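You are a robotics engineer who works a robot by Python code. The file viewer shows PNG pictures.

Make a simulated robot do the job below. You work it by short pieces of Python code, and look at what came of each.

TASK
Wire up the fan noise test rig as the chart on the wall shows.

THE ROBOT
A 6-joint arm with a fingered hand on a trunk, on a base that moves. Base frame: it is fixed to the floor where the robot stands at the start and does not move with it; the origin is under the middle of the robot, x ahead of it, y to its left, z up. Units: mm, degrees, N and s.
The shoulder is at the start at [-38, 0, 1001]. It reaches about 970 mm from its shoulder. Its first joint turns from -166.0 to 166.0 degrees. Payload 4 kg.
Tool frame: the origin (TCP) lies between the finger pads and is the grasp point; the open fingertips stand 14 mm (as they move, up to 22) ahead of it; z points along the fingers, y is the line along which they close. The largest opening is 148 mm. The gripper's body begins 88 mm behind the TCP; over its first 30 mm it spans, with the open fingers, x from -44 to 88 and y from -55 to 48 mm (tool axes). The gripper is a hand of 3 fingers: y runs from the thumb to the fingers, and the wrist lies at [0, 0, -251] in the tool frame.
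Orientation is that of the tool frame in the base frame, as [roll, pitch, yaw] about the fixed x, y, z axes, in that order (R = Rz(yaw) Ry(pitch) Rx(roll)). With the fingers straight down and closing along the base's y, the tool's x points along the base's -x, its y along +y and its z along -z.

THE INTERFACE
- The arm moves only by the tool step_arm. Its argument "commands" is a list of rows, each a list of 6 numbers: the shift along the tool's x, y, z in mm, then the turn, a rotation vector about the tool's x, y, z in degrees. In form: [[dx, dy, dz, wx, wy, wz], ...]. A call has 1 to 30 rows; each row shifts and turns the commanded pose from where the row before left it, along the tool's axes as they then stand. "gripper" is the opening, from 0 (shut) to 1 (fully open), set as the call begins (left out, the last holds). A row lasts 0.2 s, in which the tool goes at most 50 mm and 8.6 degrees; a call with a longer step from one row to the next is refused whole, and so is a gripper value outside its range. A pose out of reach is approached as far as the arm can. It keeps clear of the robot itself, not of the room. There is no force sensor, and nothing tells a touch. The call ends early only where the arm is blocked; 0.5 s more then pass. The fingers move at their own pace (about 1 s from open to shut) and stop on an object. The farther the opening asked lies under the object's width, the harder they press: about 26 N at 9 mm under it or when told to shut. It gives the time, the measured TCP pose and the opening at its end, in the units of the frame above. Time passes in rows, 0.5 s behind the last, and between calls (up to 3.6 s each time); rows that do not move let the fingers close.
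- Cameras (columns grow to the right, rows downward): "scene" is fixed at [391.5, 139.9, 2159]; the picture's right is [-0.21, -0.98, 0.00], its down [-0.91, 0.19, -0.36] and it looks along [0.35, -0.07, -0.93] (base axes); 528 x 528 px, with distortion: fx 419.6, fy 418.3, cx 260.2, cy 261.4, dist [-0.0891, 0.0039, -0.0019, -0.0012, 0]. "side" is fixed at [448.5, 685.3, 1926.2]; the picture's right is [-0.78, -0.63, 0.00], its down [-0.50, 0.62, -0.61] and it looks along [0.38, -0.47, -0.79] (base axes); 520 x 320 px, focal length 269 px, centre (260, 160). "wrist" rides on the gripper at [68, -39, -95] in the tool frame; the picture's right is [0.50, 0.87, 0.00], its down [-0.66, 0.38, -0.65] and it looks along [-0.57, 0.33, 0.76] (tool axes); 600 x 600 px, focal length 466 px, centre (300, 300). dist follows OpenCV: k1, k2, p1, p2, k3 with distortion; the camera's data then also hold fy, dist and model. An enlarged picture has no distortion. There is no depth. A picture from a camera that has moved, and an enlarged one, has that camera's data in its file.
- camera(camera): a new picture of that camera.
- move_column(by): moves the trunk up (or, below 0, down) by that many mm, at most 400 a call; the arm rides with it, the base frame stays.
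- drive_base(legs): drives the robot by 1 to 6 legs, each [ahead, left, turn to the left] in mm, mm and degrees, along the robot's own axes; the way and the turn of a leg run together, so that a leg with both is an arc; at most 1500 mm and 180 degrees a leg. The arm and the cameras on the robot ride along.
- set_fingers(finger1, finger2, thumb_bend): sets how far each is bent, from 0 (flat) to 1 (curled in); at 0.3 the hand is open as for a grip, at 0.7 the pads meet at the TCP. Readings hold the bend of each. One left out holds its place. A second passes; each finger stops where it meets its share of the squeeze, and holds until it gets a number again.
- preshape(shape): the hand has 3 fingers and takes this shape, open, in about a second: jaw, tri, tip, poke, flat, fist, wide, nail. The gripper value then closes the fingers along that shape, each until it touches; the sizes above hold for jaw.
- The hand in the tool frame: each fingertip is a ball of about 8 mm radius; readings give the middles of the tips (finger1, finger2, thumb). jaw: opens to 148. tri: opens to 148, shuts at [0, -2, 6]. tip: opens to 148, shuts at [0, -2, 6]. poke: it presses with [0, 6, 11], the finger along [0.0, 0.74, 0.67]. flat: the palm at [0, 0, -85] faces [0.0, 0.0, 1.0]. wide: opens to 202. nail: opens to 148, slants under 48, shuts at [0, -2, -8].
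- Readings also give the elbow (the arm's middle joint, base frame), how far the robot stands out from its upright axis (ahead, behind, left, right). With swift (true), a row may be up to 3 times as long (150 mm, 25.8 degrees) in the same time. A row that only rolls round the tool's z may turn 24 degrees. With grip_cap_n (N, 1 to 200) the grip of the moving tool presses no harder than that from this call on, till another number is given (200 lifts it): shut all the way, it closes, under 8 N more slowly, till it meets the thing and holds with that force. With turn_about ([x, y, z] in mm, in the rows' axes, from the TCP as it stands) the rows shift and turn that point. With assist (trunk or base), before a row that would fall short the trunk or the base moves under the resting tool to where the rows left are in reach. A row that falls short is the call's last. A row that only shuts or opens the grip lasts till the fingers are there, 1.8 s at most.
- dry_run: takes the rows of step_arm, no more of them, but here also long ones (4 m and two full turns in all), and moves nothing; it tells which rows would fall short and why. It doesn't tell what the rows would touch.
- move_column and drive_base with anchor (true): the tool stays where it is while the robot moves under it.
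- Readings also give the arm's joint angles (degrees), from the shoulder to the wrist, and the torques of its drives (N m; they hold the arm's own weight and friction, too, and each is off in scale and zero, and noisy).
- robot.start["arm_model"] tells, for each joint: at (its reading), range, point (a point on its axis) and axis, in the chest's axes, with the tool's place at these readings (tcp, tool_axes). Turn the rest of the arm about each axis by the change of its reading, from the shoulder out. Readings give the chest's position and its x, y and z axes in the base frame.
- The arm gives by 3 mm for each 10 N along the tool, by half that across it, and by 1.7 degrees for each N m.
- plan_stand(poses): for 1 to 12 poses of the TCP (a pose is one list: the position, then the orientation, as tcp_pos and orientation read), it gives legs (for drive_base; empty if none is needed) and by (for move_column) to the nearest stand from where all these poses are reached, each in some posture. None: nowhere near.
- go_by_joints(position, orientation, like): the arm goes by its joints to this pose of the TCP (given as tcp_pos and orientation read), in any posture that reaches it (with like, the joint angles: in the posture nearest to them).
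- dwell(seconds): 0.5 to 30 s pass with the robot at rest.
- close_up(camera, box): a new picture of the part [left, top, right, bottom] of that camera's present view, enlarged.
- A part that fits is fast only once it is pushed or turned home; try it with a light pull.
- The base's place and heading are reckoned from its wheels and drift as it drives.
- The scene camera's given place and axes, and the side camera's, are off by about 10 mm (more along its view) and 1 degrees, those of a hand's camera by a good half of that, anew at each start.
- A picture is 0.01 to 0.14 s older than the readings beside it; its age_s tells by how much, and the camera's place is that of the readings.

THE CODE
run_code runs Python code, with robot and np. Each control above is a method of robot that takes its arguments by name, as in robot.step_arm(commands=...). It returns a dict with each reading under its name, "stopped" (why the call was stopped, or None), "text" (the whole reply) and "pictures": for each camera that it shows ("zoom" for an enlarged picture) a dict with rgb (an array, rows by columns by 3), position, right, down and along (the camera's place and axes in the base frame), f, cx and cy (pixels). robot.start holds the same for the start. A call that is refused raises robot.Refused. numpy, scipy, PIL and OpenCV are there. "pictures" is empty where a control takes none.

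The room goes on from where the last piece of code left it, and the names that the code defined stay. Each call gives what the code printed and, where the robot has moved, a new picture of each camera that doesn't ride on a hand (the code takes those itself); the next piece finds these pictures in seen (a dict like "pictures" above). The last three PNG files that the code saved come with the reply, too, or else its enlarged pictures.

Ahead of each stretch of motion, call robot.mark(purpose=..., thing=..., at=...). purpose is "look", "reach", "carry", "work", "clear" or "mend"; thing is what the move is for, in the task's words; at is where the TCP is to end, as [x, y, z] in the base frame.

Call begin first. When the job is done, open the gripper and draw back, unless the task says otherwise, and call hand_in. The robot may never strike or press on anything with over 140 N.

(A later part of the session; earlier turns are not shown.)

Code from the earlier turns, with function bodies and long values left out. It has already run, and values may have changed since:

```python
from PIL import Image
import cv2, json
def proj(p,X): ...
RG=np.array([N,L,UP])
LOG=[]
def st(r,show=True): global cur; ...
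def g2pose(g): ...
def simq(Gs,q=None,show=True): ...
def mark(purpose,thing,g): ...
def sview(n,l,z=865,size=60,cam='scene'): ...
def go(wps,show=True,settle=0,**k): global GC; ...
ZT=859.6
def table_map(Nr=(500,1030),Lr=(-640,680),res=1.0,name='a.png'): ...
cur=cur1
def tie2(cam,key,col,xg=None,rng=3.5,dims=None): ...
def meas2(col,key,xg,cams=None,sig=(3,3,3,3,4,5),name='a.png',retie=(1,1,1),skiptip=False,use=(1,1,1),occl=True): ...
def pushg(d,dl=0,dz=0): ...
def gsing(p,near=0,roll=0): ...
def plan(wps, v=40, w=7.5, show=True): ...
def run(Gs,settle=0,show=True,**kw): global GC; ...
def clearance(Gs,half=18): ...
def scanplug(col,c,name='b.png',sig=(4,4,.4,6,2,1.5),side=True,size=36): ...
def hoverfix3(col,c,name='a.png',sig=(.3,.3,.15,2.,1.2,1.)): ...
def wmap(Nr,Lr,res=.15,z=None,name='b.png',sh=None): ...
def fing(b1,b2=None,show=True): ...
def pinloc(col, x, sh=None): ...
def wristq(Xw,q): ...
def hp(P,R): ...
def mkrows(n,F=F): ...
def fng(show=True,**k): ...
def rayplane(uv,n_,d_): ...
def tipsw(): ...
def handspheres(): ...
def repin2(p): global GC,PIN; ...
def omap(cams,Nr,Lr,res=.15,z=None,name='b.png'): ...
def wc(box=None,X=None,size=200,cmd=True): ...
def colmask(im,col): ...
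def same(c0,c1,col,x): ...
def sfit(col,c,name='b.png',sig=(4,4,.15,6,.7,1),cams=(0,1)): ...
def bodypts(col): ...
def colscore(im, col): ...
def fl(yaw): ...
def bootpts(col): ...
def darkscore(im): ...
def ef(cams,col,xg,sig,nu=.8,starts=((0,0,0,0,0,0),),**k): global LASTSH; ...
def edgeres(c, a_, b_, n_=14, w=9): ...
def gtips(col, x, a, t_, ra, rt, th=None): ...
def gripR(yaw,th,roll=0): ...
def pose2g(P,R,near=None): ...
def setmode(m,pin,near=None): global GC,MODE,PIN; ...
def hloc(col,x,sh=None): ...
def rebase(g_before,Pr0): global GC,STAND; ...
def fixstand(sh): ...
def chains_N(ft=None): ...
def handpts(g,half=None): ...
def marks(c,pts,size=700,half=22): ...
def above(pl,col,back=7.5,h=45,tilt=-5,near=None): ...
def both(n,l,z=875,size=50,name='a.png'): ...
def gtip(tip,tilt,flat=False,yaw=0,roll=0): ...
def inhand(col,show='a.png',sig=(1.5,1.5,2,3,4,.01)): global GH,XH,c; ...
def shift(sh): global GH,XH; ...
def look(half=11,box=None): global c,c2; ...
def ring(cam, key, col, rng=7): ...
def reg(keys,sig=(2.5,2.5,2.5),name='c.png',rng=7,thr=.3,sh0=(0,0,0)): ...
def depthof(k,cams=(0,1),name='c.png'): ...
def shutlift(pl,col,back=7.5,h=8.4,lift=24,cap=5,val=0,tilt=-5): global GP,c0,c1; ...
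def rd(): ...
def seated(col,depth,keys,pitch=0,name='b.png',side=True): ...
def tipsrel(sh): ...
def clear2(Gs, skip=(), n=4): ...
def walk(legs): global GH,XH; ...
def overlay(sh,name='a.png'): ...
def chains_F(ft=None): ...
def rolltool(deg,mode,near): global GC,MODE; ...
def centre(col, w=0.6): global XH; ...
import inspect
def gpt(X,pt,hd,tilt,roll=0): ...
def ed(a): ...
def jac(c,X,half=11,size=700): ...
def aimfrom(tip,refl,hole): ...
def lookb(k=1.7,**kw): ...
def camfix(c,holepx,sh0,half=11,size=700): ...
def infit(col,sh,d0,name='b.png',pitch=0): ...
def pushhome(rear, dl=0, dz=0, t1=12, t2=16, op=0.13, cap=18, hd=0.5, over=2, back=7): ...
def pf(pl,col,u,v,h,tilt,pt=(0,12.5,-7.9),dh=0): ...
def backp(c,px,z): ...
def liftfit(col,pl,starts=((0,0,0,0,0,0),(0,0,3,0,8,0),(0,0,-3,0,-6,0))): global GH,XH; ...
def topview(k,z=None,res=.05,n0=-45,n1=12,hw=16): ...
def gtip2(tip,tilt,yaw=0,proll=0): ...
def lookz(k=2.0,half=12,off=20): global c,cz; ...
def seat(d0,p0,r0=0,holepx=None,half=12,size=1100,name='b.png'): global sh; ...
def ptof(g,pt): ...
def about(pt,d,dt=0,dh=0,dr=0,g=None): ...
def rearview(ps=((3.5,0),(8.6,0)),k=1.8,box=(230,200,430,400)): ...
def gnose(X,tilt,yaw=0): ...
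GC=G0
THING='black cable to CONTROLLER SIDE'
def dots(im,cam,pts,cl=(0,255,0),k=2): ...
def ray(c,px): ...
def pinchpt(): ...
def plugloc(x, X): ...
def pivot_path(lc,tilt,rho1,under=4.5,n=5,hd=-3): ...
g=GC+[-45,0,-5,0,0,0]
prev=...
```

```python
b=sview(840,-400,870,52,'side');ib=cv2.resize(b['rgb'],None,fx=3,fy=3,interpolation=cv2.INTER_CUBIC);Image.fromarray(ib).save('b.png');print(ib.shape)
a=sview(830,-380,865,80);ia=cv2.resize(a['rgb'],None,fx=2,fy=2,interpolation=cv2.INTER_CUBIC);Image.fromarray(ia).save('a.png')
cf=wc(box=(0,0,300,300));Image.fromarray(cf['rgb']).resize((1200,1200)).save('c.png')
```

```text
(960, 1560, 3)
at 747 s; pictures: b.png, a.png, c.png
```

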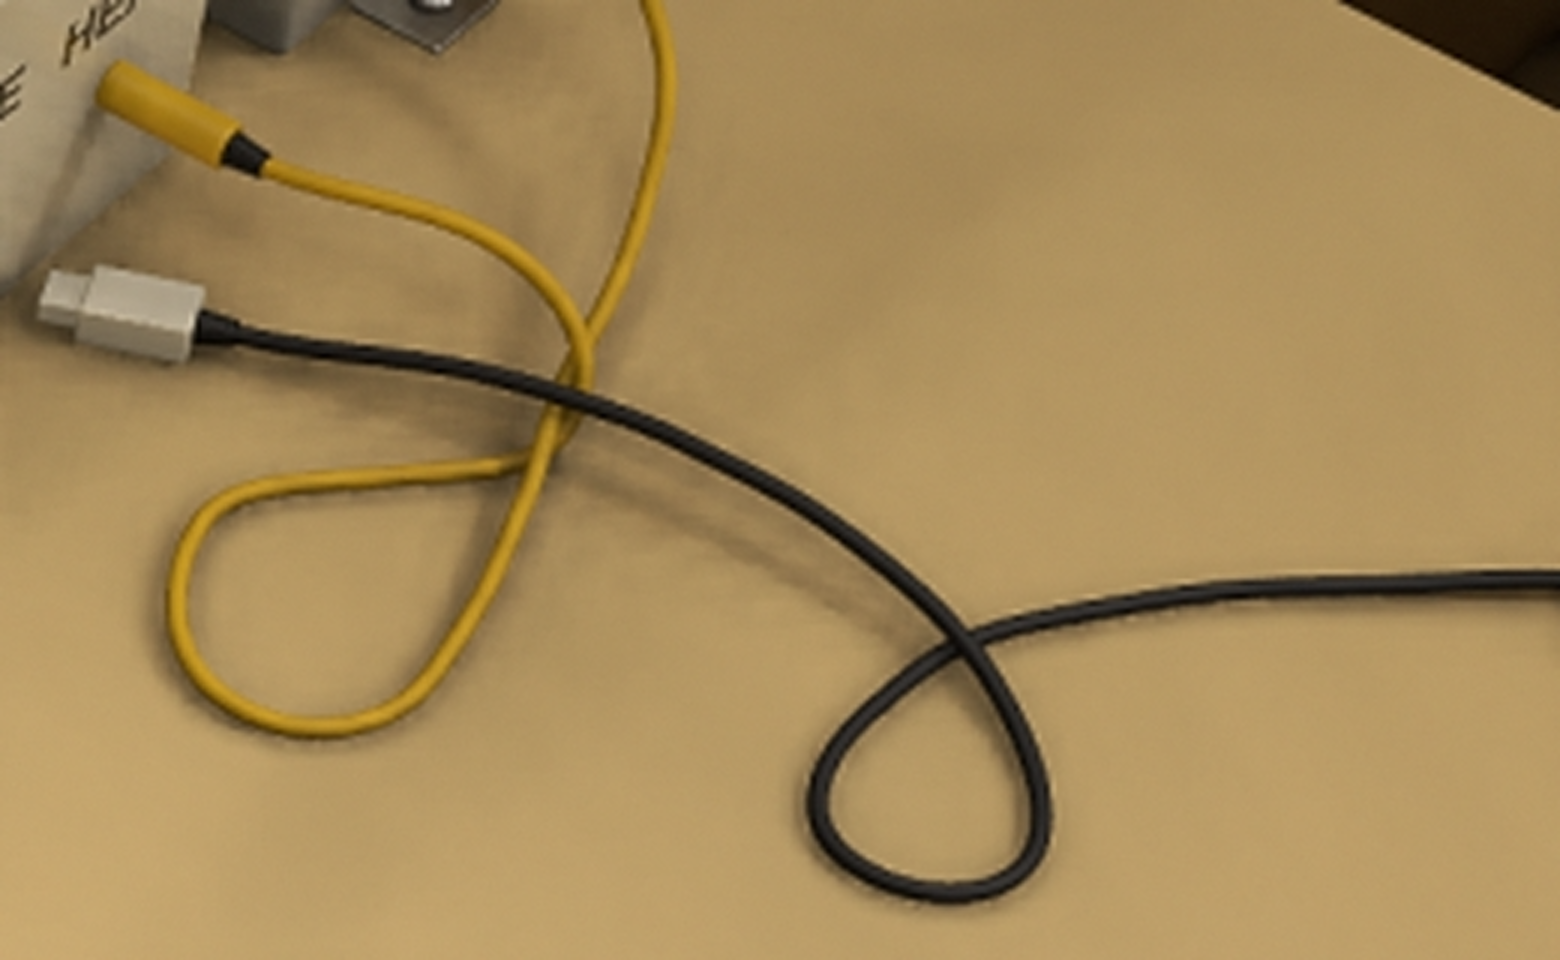

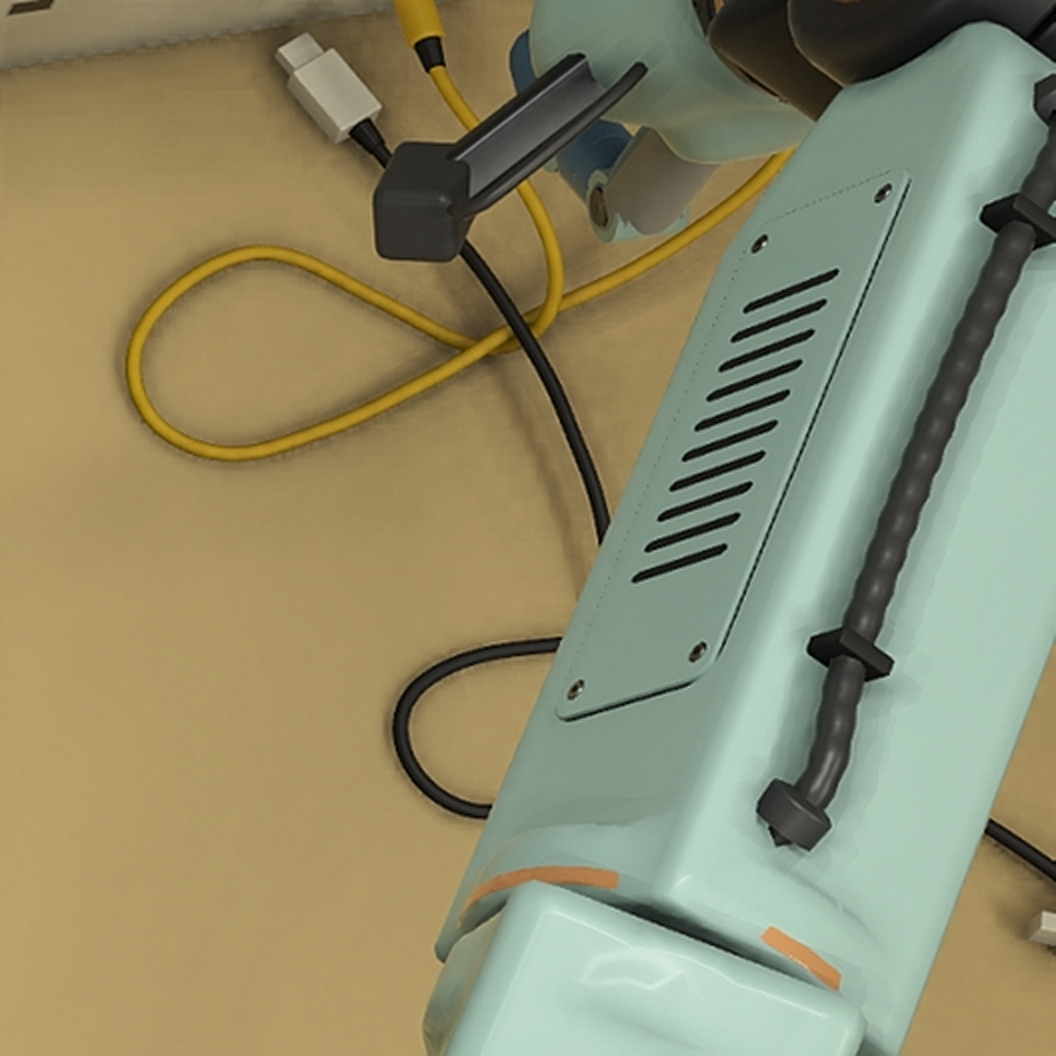

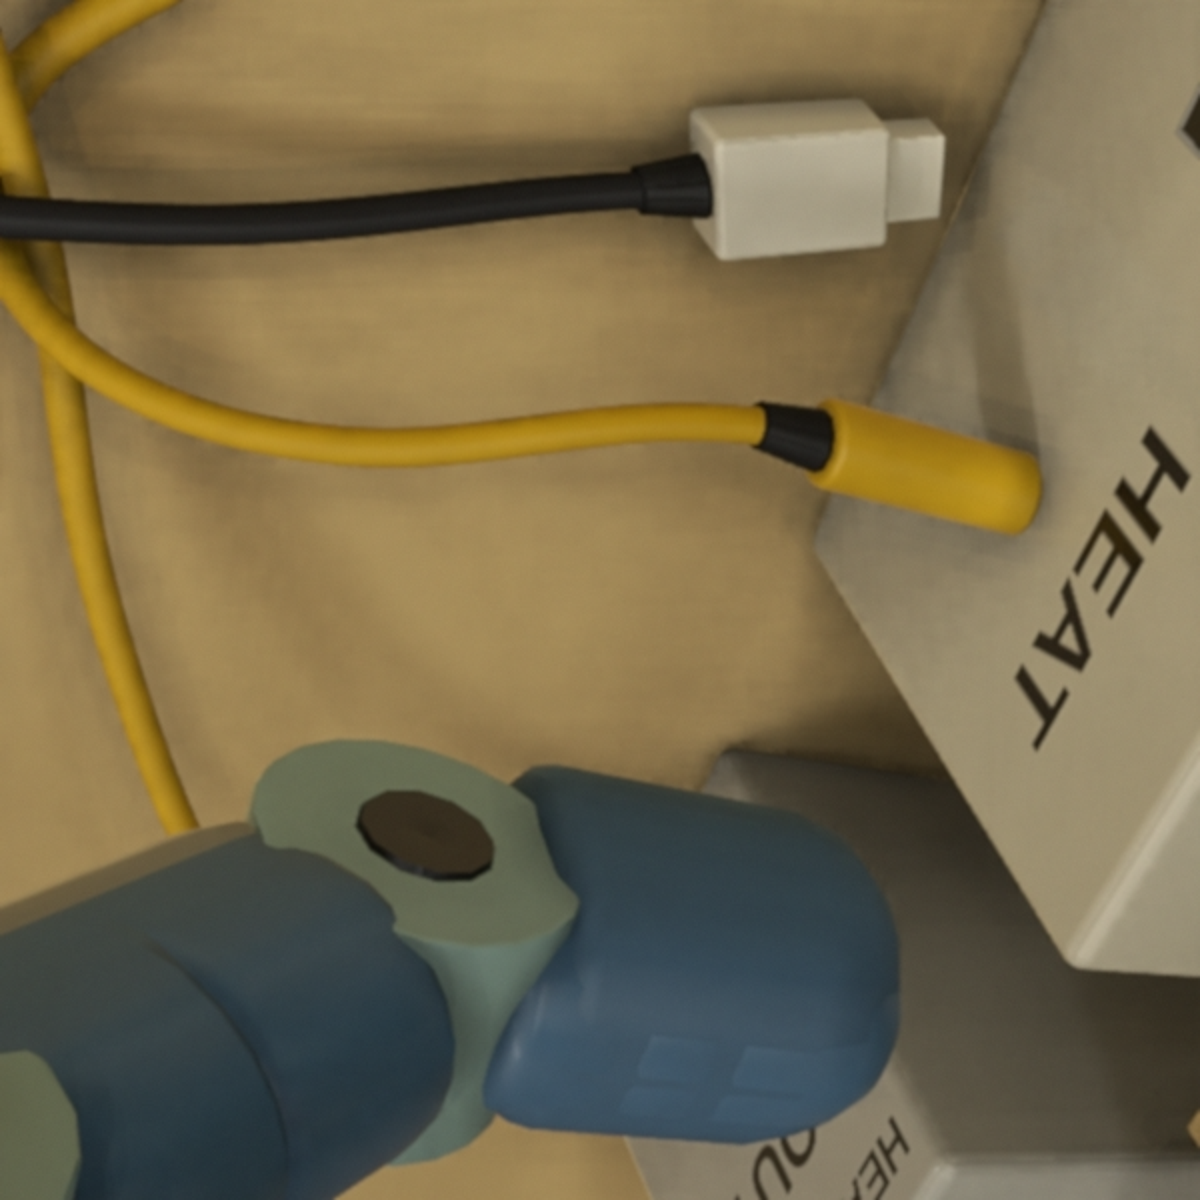

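```python
def tristrand(a,pa,ka,b,pb,kb):
    pb=(np.array(pb,float)-(kb-1)/2)/kb;dense=np.vstack([np.linspace(pb[i],pb[i+1],20) for i in range(len(pb)-1)]);out=[]
    for p in pa:
        o,d=ray(a,(np.array(p,float)-(ka-1)/2)/ka);zs=np.arange(ZT-5,ZT+60,.25);X=o+np.outer((zs-o[2])/d[2],d);uv=proj(b,X@RG)
        e=np.min(np.linalg.norm(uv[:,None]-dense[None],axis=2),1);i=e.argmin();out.append(X[i]);print(p,X[i].round(1),'h',round(X[i,2]-ZT,1),'e',round(e[i],1))
    return np.array(out)
S_=tristrand(a,[(480,272),(520,330),(555,392),(580,460),(600,530)],2,b,[(240,335),(400,357),(500,376),(575,398),(650,428),(720,462),(800,505),(870,555),(930,605),(965,645),(1010,710),(1040,790)],3)
for px in ((965,645),(1040,800),(950,895),(818,800),(1200,592),(1550,578)):
    o,d=ray(b,(np.array(px)-1)/3);print(px,(o+d*(ZT+2-o[2])/d[2]).round())
```

```text
(480, 272) [ 900.9 -385.2  872.6] h 13.0 e 0.5
(520, 330) [ 882.6 -390.5  873.6] h 14.0 e 0.3
(555, 392) [ 864.6 -395.3  871.8] h 12.2 e 0.5
(580, 460) [ 845.  -396.5  871.4] h 11.7 e 0.4
(600, 530) [ 825.7 -396.8  869.6] h 10.0 e 0.4
(965, 645) [ 796. -395.  862.]
(1040, 800) [ 764. -370.  862.]
(950, 895) [ 764. -338.  862.]
(818, 800) [ 794. -343.  862.]
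(1200, 592) [ 771. -437.  862.]
(1550, 578) [ 724. -484.  862.]
at 747 s; pictures: none, as the robot has not moved
```

```python
THING='black cable (to free its plug)'
gS=gpt(np.array([839,-396.6,ZT+10.3]),(0,-2,-8),-90,0);print(gS)
w1=np.r_[880,-380,985,-30,18,0];w2=gS+[3,2,50,12,3,0];w3=gS+[0,0,14,0,0,0]
Gs,ok=plan([w1,w2,w3],v=36);simq(Gs);print(clear2(Gs));mark('mend',THING,gS)
if ok: run(Gs,gripper=.2,grip_cap_n=10)
print(cur['shape'],cur['fingertips'],rd())
cf=wc(box=(0,0,600,600));im=cv2.resize(cf['rgb'],(1200,1200));dots(im,cf,S_+0);Image.fromarray(im).save('a.png')
```

```text
[ 839 -406  869  -90    0    0]
15 rows 1 0 every row is in reach []
n 15 end q [35. 34. 56.  8. 79. 54.] min [ 33.  20.  54.   4.  61. -39.] max [36. 34. 64. 27. 81. 54.] step [1. 2. 2. 6. 3. 9.] err 0.0
[(8.9, 'table', 'f1tip'), (10.0, 'table', 'f2tip'), (11.0, 'table', 'thtip'), (56.7, 'fans', 'f1dip')]
t 750.5 g [ 837.56 -408.93  884.75  -90.63    0.4    -0.8 ] err [-1.44 -2.93  1.75 -0.63  0.4  -0.8 ] q [35.2 34.4 55.   6.9 80.2 54.6] tips [[19.8, 11.8, -8.1], [-19.3, 10.3, -8.3]]
nail [[19.8, 11.8, -8.1], [-19.3, 10.3, -8.3], [0.5, -23.5, -7.8]] [-1.34 -0.93  1.55]
at 751 s; pictures: scene, side, a.png
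```

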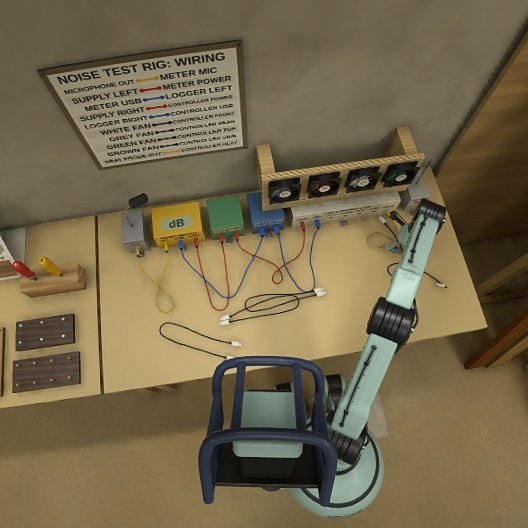

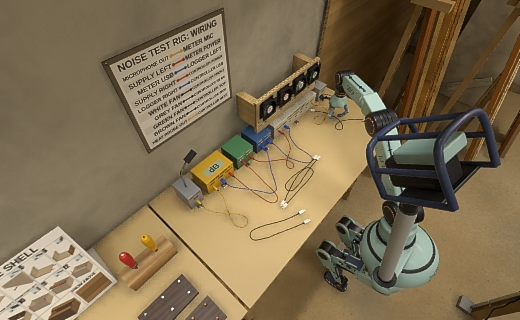

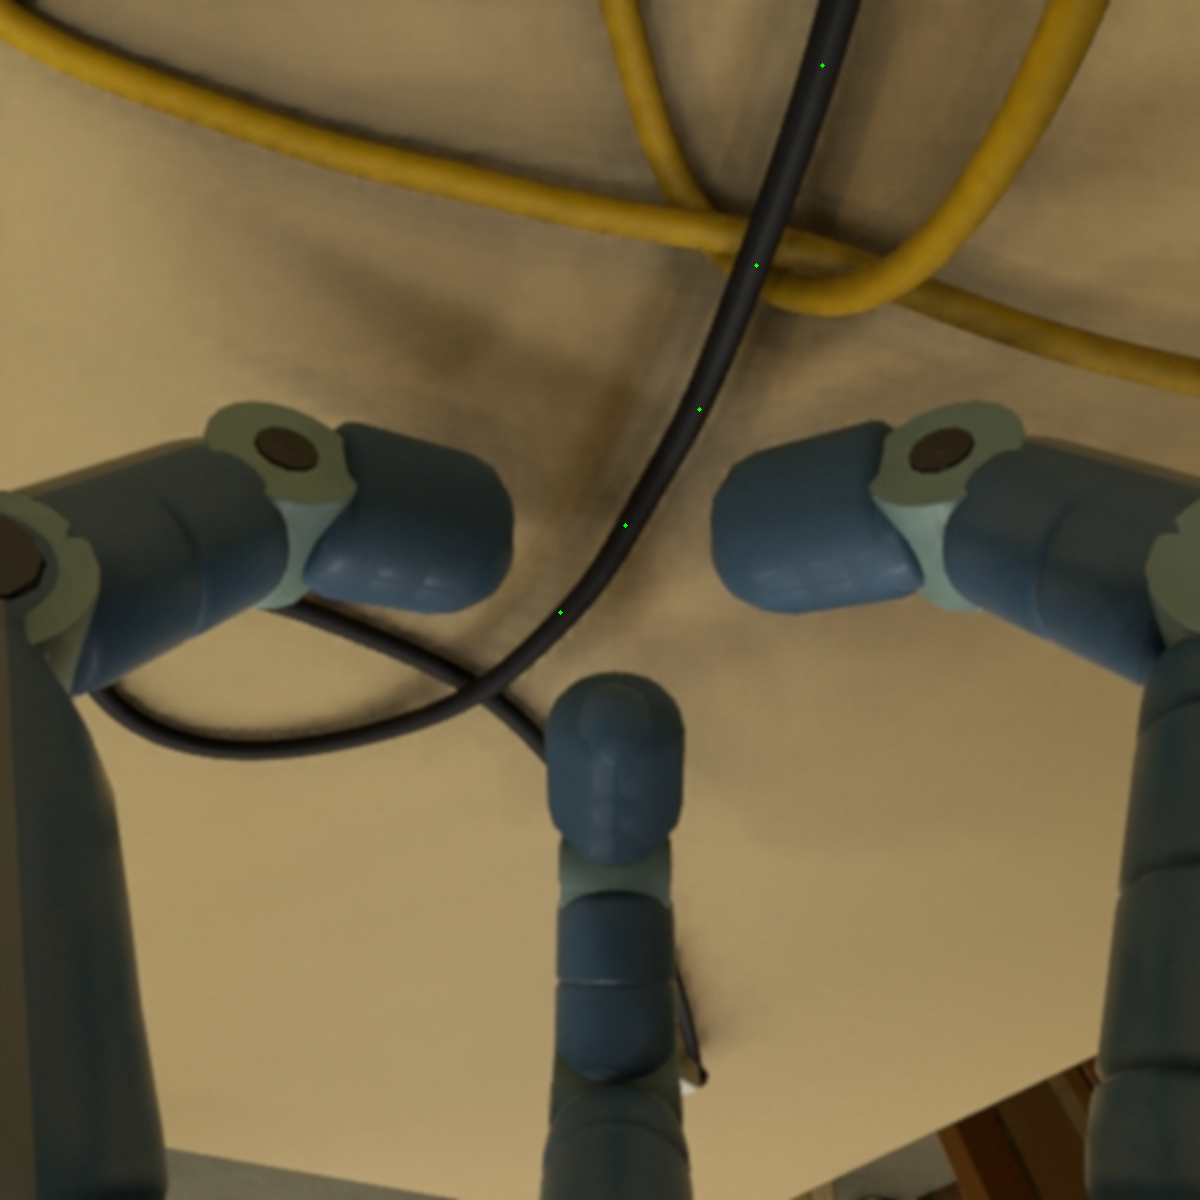

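```python
def gpt(X,pt,hd,tilt,roll=0):
    g=np.array([0,0,0,hd,tilt,roll],float);P,R=g2pose(g);g[:3]=X-RG@(P+R@np.array(pt,float));return g
gS=gpt(np.array([839,-396.2,ZT+8.8]),(0,-2,-8),-90,0)
mark('mend',THING,gS);go([gS],cmd=True,v=6)
st(robot.step_arm(commands=[[0]*6],gripper=0,grip_cap_n=12),False);print(cur['fingertips'],cur['width'],cur['time'])
w1=gS+[6,4,30,0,0,0];w2=np.r_[868,-378,ZT+105,-80,0,0];w3=np.r_[872,-358,ZT+178,-70,0,0]
Gs,ok=plan([w1,w2,w3],v=18);print(clear2(Gs));mark('mend',THING,w3)
if ok: run(Gs)
Image.fromarray(wc(box=(0,0,600,600))['rgb']).resize((1000,1000)).save('a.png')
b=sview(840,-380,930,70,'side');Image.fromarray(b['rgb']).resize((1300,800)).save('b.png')
```

```text
t 751.5 g [ 838.42 -407.89  869.85  -90.53    0.4    -0.8 ] err [-0.58 -2.19  1.45 -0.53  0.4  -0.8 ] q [35.1 34.7 56.9  6.9 78.  54.5] tips [[19.8, 11.8, -8.1], [-19.3, 10.3, -8.3]]
[[7.6, 5.1, -6.0], [-8.9, 5.0, -5.9], [0.2, -9.8, -6.2]] 0.0 753.1
12 rows 1 0 would fall short: row 9, 10, 11 (row 9: the arm is stretched; short by 8.0 mm and 1.0 degrees; the last pose is in reach with the trunk moved by 50.0 mm; with assist the robot looks for a place from which the rows are in reach) []
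[(6.3, 'table', 'f2tip'), (6.4, 'table', 'f1tip'), (6.6, 'table', 'thtip'), (43.9, 'fans', 'cam')]
at 753 s; pictures: scene, side, a.png, b.png
```

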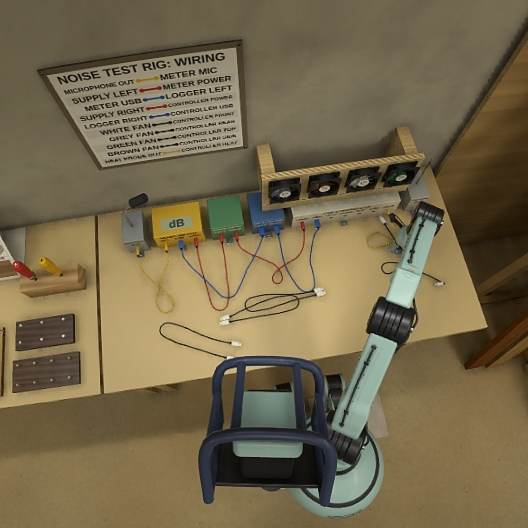

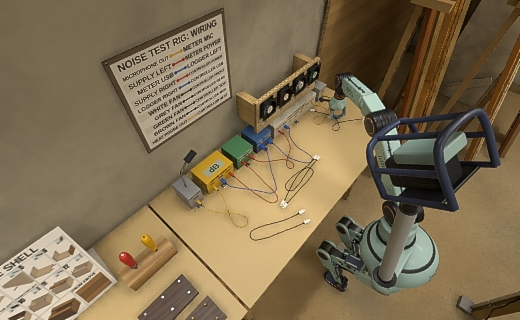

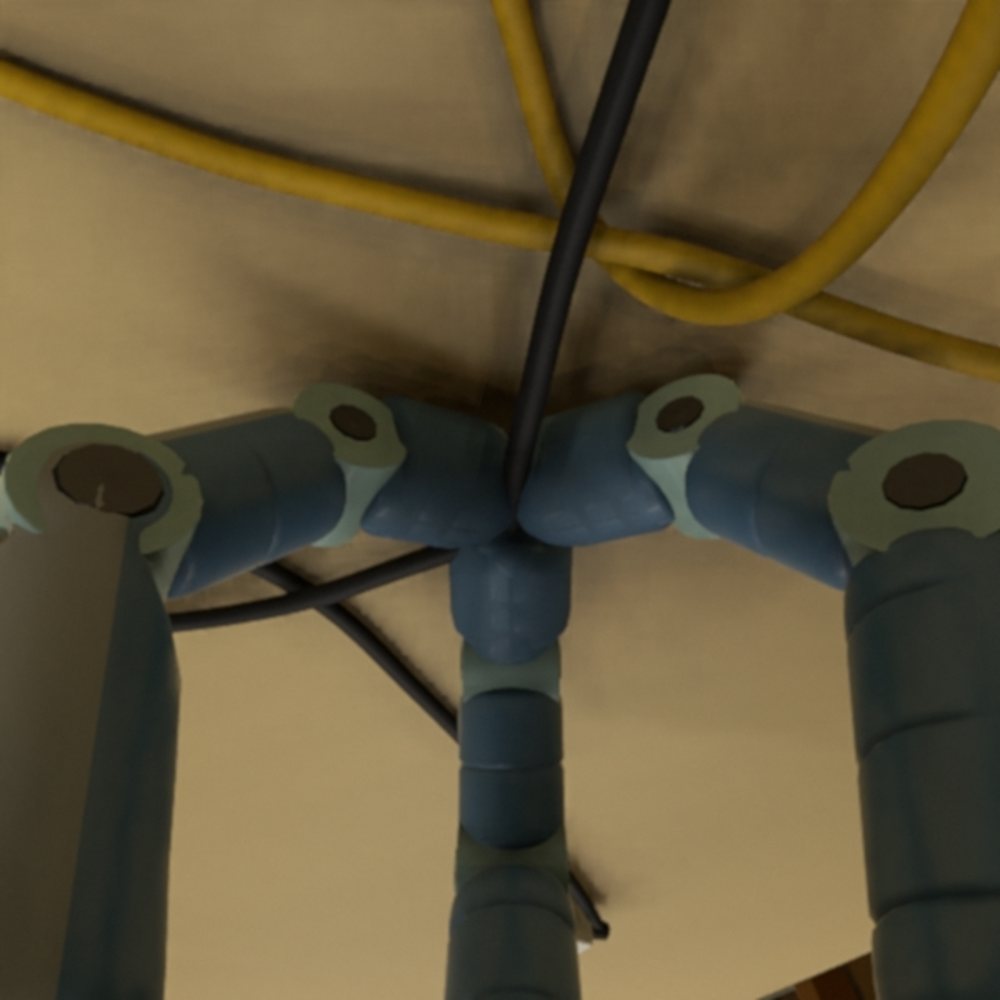

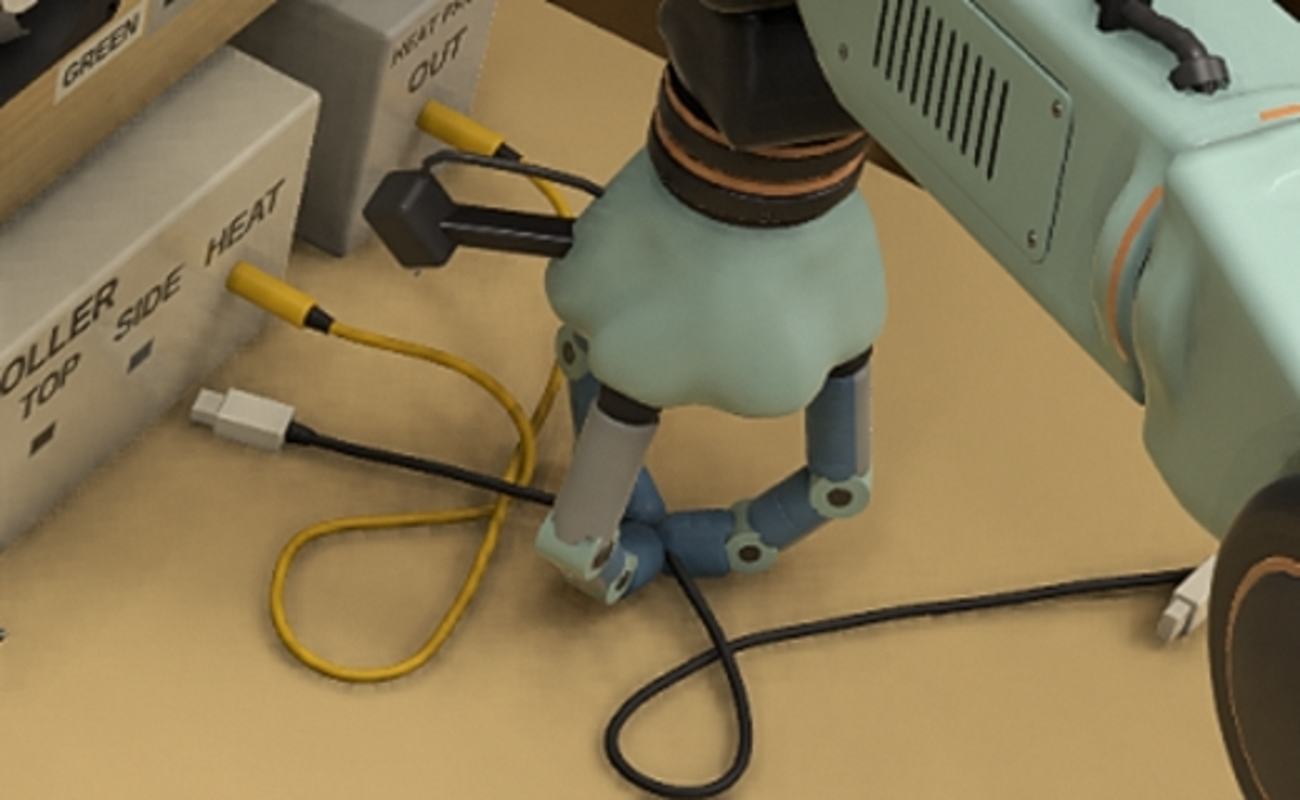

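```python
w1=gS+[6,4,30,0,3,3];w2=np.r_[866,-378,ZT+105,-80,10,11];w3=np.r_[870,-356,ZT+180,-72,14,16]
Gs,ok=plan([w1,w2,w3],v=20);simq(Gs);print(clear2(Gs));mark('mend',THING,w3)
if ok: run(Gs)
Image.fromarray(wc(box=(0,0,600,600))['rgb']).resize((1000,1000)).save('a.png')
b=sview(840,-380,930,70,'side');Image.fromarray(b['rgb']).resize((1300,800)).save('b.png')
```

```text
11 rows 1 0 every row is in reach []
n 11 end q [33. 16. 64. 10. 68. 41.] min [32. 16. 58.  6. 67. 41.] max [35. 33. 65. 10. 76. 55.] step [1. 2. 2. 1. 2. 3.] err 0.0
[(7.2, 'table', 'f2tip'), (7.4, 'table', 'thtip'), (7.6, 'table', 'f1tip'), (57.0, 'device', 'cam')]
t 756.0 g [ 870.08 -355.53 1040.37  -72.23   14.4    15.4 ] err [ 0.08  0.47  0.77 -0.23  0.4  -0.6 ] q [32.1 16.1 63.   9.  68.8 42.3] tips [[6.7, 4.3, -8.0], [-6.8, 4.2, -7.4]]
at 757 s; pictures: scene, side, a.png, b.png
```

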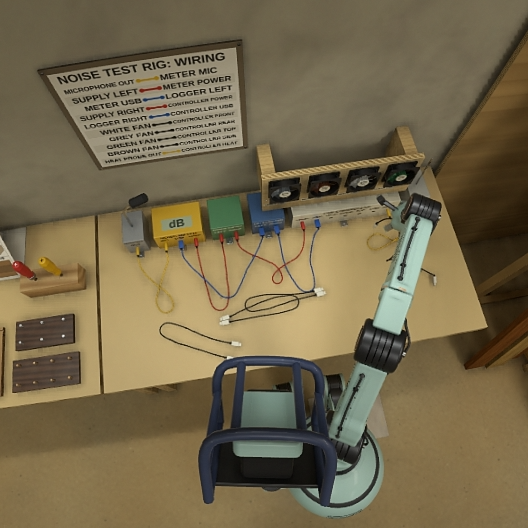

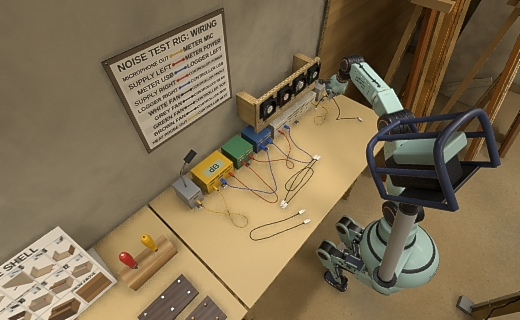

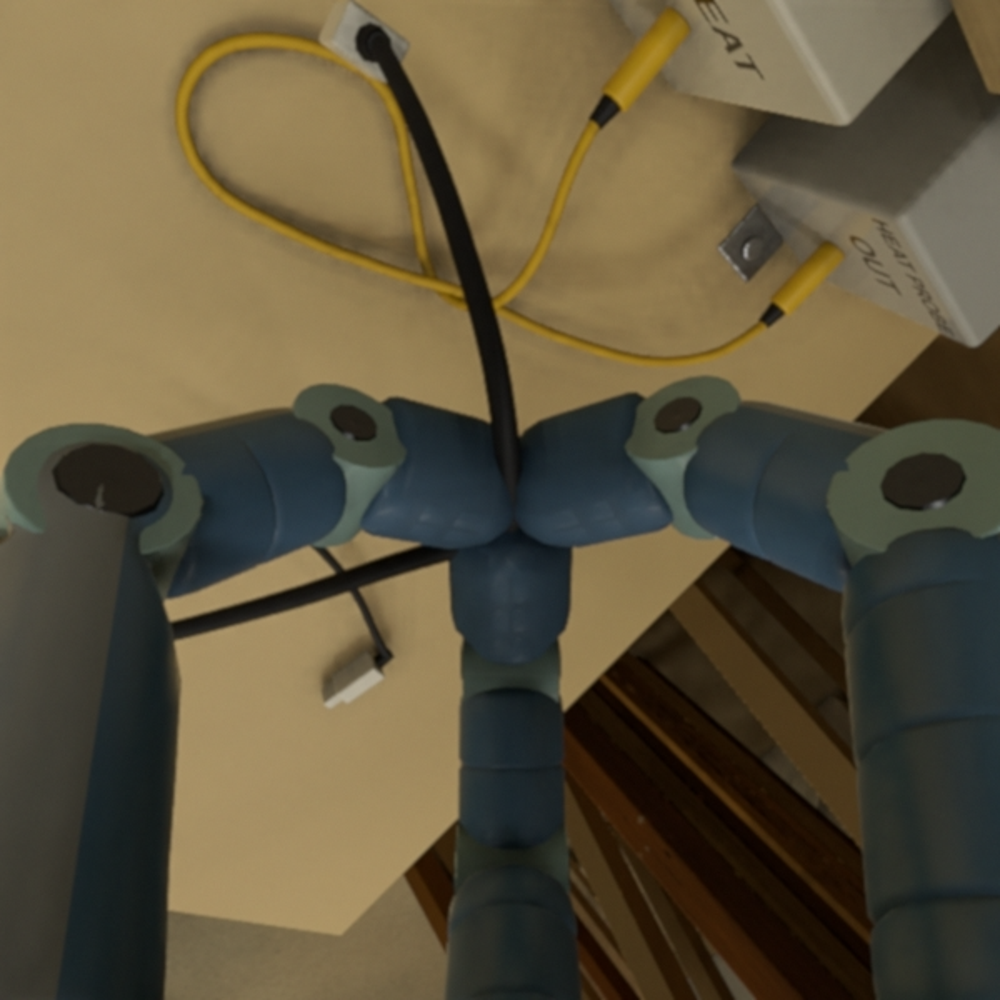

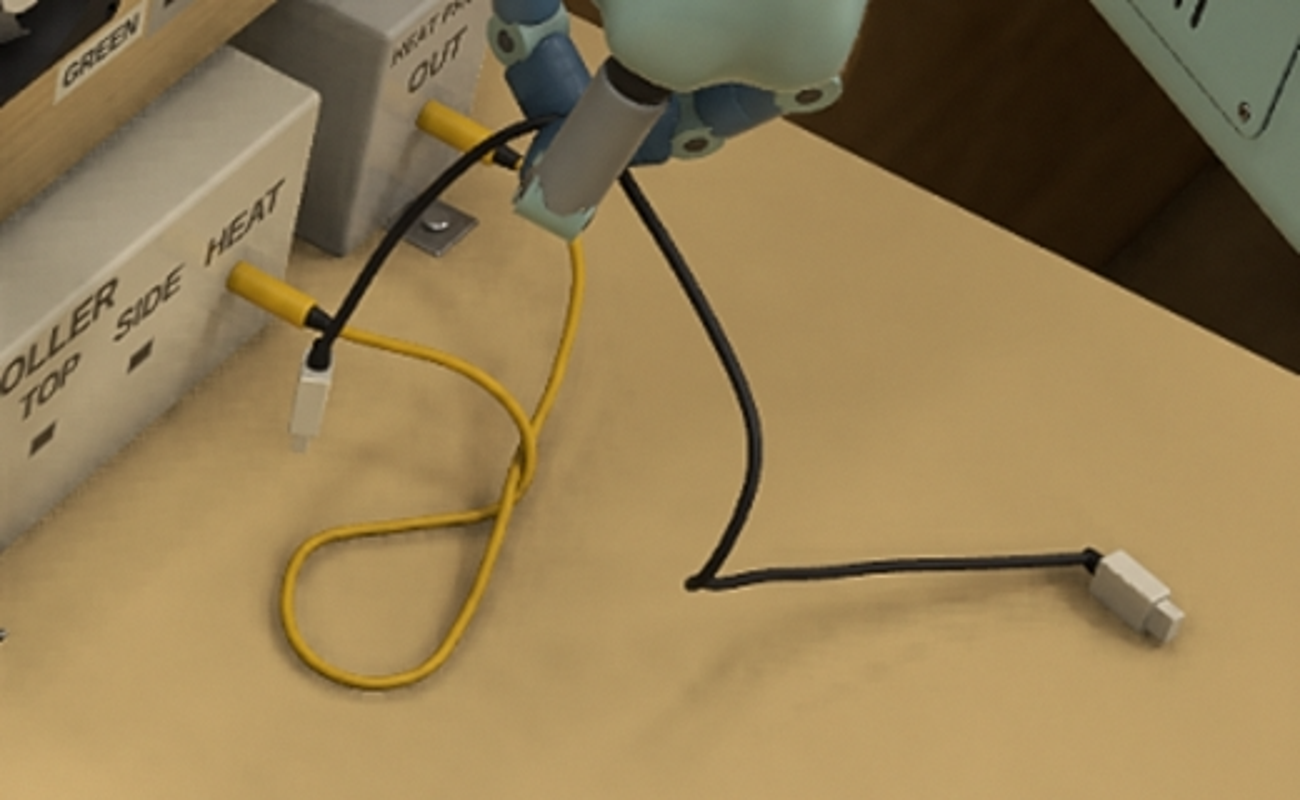

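```python
w1=np.r_[800,-300,ZT+175,-80,10,10];w2=np.r_[748,-258,ZT+138,-88,3,8];w3=np.r_[700,-256,ZT+72,-90,0,4];w4=np.r_[662,-262,ZT+17,-90,0,0]
Gs,ok=plan([w1,w2,w3,w4],v=22);simq(Gs);mark('mend',THING,w4)
if ok: run(Gs)
t=table_map((540,1000),(-620,-80),0.45,'a.png')
b=sview(740,-350,870,70,'side');Image.fromarray(b['rgb']).resize((1300,800)).save('b.png')
```

```text
17 rows 1 0 every row is in reach []
n 17 end q [ 33.  -1. 113.   8.  57.  53.] min [28. -2. 66.  5. 57. 43.] max [ 33.  14. 113.  10.  71.  58.] step [1. 3. 4. 2. 2. 3.] err 0.0
t 761.1 g [ 660.85 -262.99  877.84  -90.53    0.3    -0.4 ] err [-1.15 -0.99  1.24 -0.53  0.3  -0.4 ] q [ 32.3  -1.3 113.    7.8  57.3  54.4] tips [[6.7, 4.3, -8.0], [-6.8, 4.2, -7.4]]
at 761 s; pictures: scene, side, a.png, b.png
```

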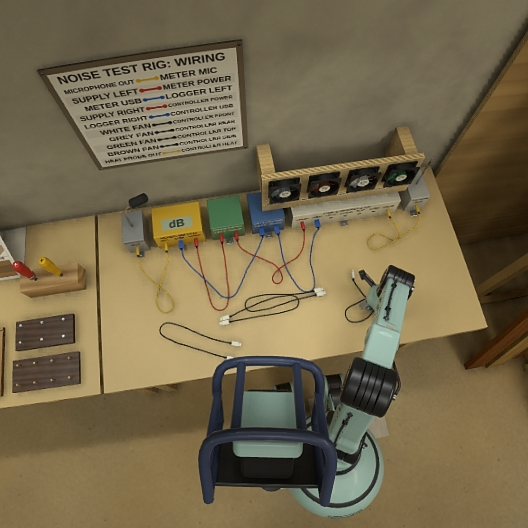

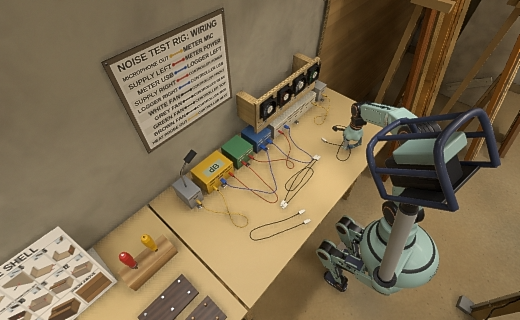

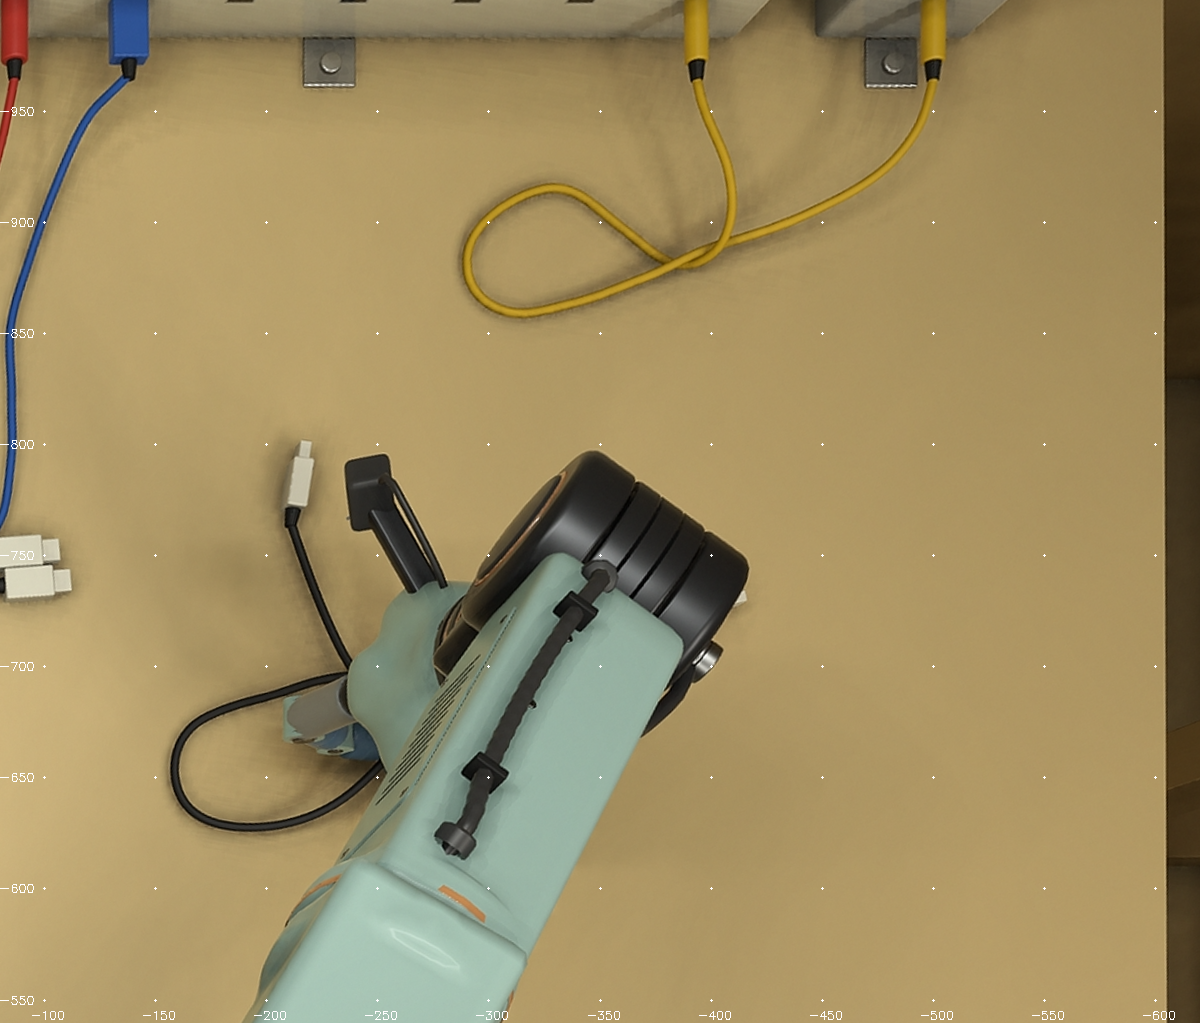

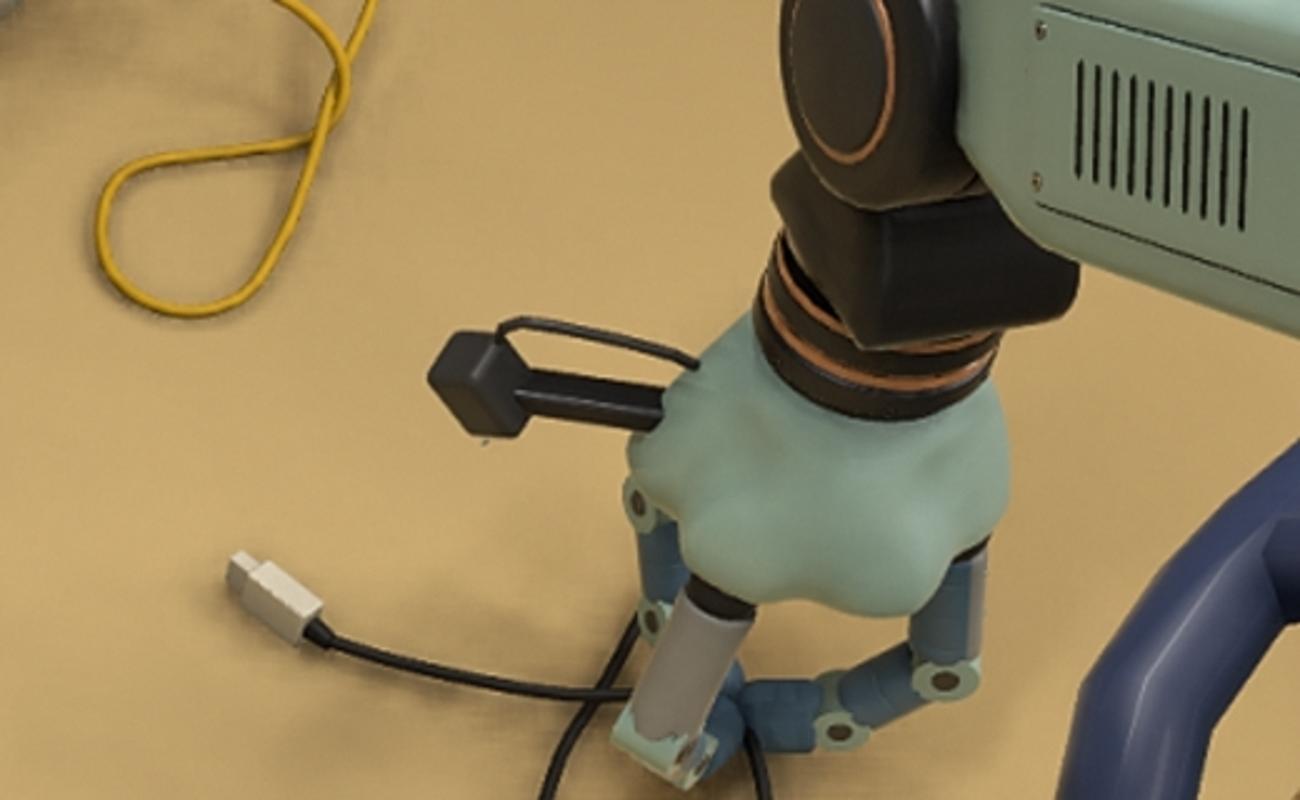

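```python
mark('clear',THING,GC+[20,10,50,0,0,0])
go([GC+[0,0,-5,0,0,0]],cmd=True,v=5,gripper=.17,settle=1)
g=np.r_[715,-225,ZT+62,-45,16,0];go([GC+[4,2,22,4,0,0],g],cmd=True,v=24)
t=table_map((540,900),(-520,-80),0.4,'a.png')
b=sview(740,-300,870,70,'side');Image.fromarray(b['rgb']).resize((1300,800)).save('b.png')
Image.fromarray(wc(box=(0,0,600,600))['rgb']).resize((1000,1000)).save('c.png')
```

```text
t 762.2 g [ 662.72 -263.89  873.04  -90.43    0.3    -0.4 ] err [ 0.72 -1.89  1.44 -0.43  0.3  -0.4 ] q [ 32.2  -0.9 113.4   7.8  56.6  54.4] tips [[18.3, 10.7, -7.9], [-17.0, 10.9, -8.2]]
t 764.5 g [ 716.7  -225.36  922.34  -45.23   15.8    -0.9 ] err [ 1.7  -0.36  0.74 -0.23 -0.2  -0.9 ] q [ 20.3  -8.6 115.   -4.1  47.3  28.2] tips [[18.3, 10.7, -7.9], [-17.0, 10.9, -8.2]]
at 764 s; pictures: scene, side, a.png, b.png, c.png
```

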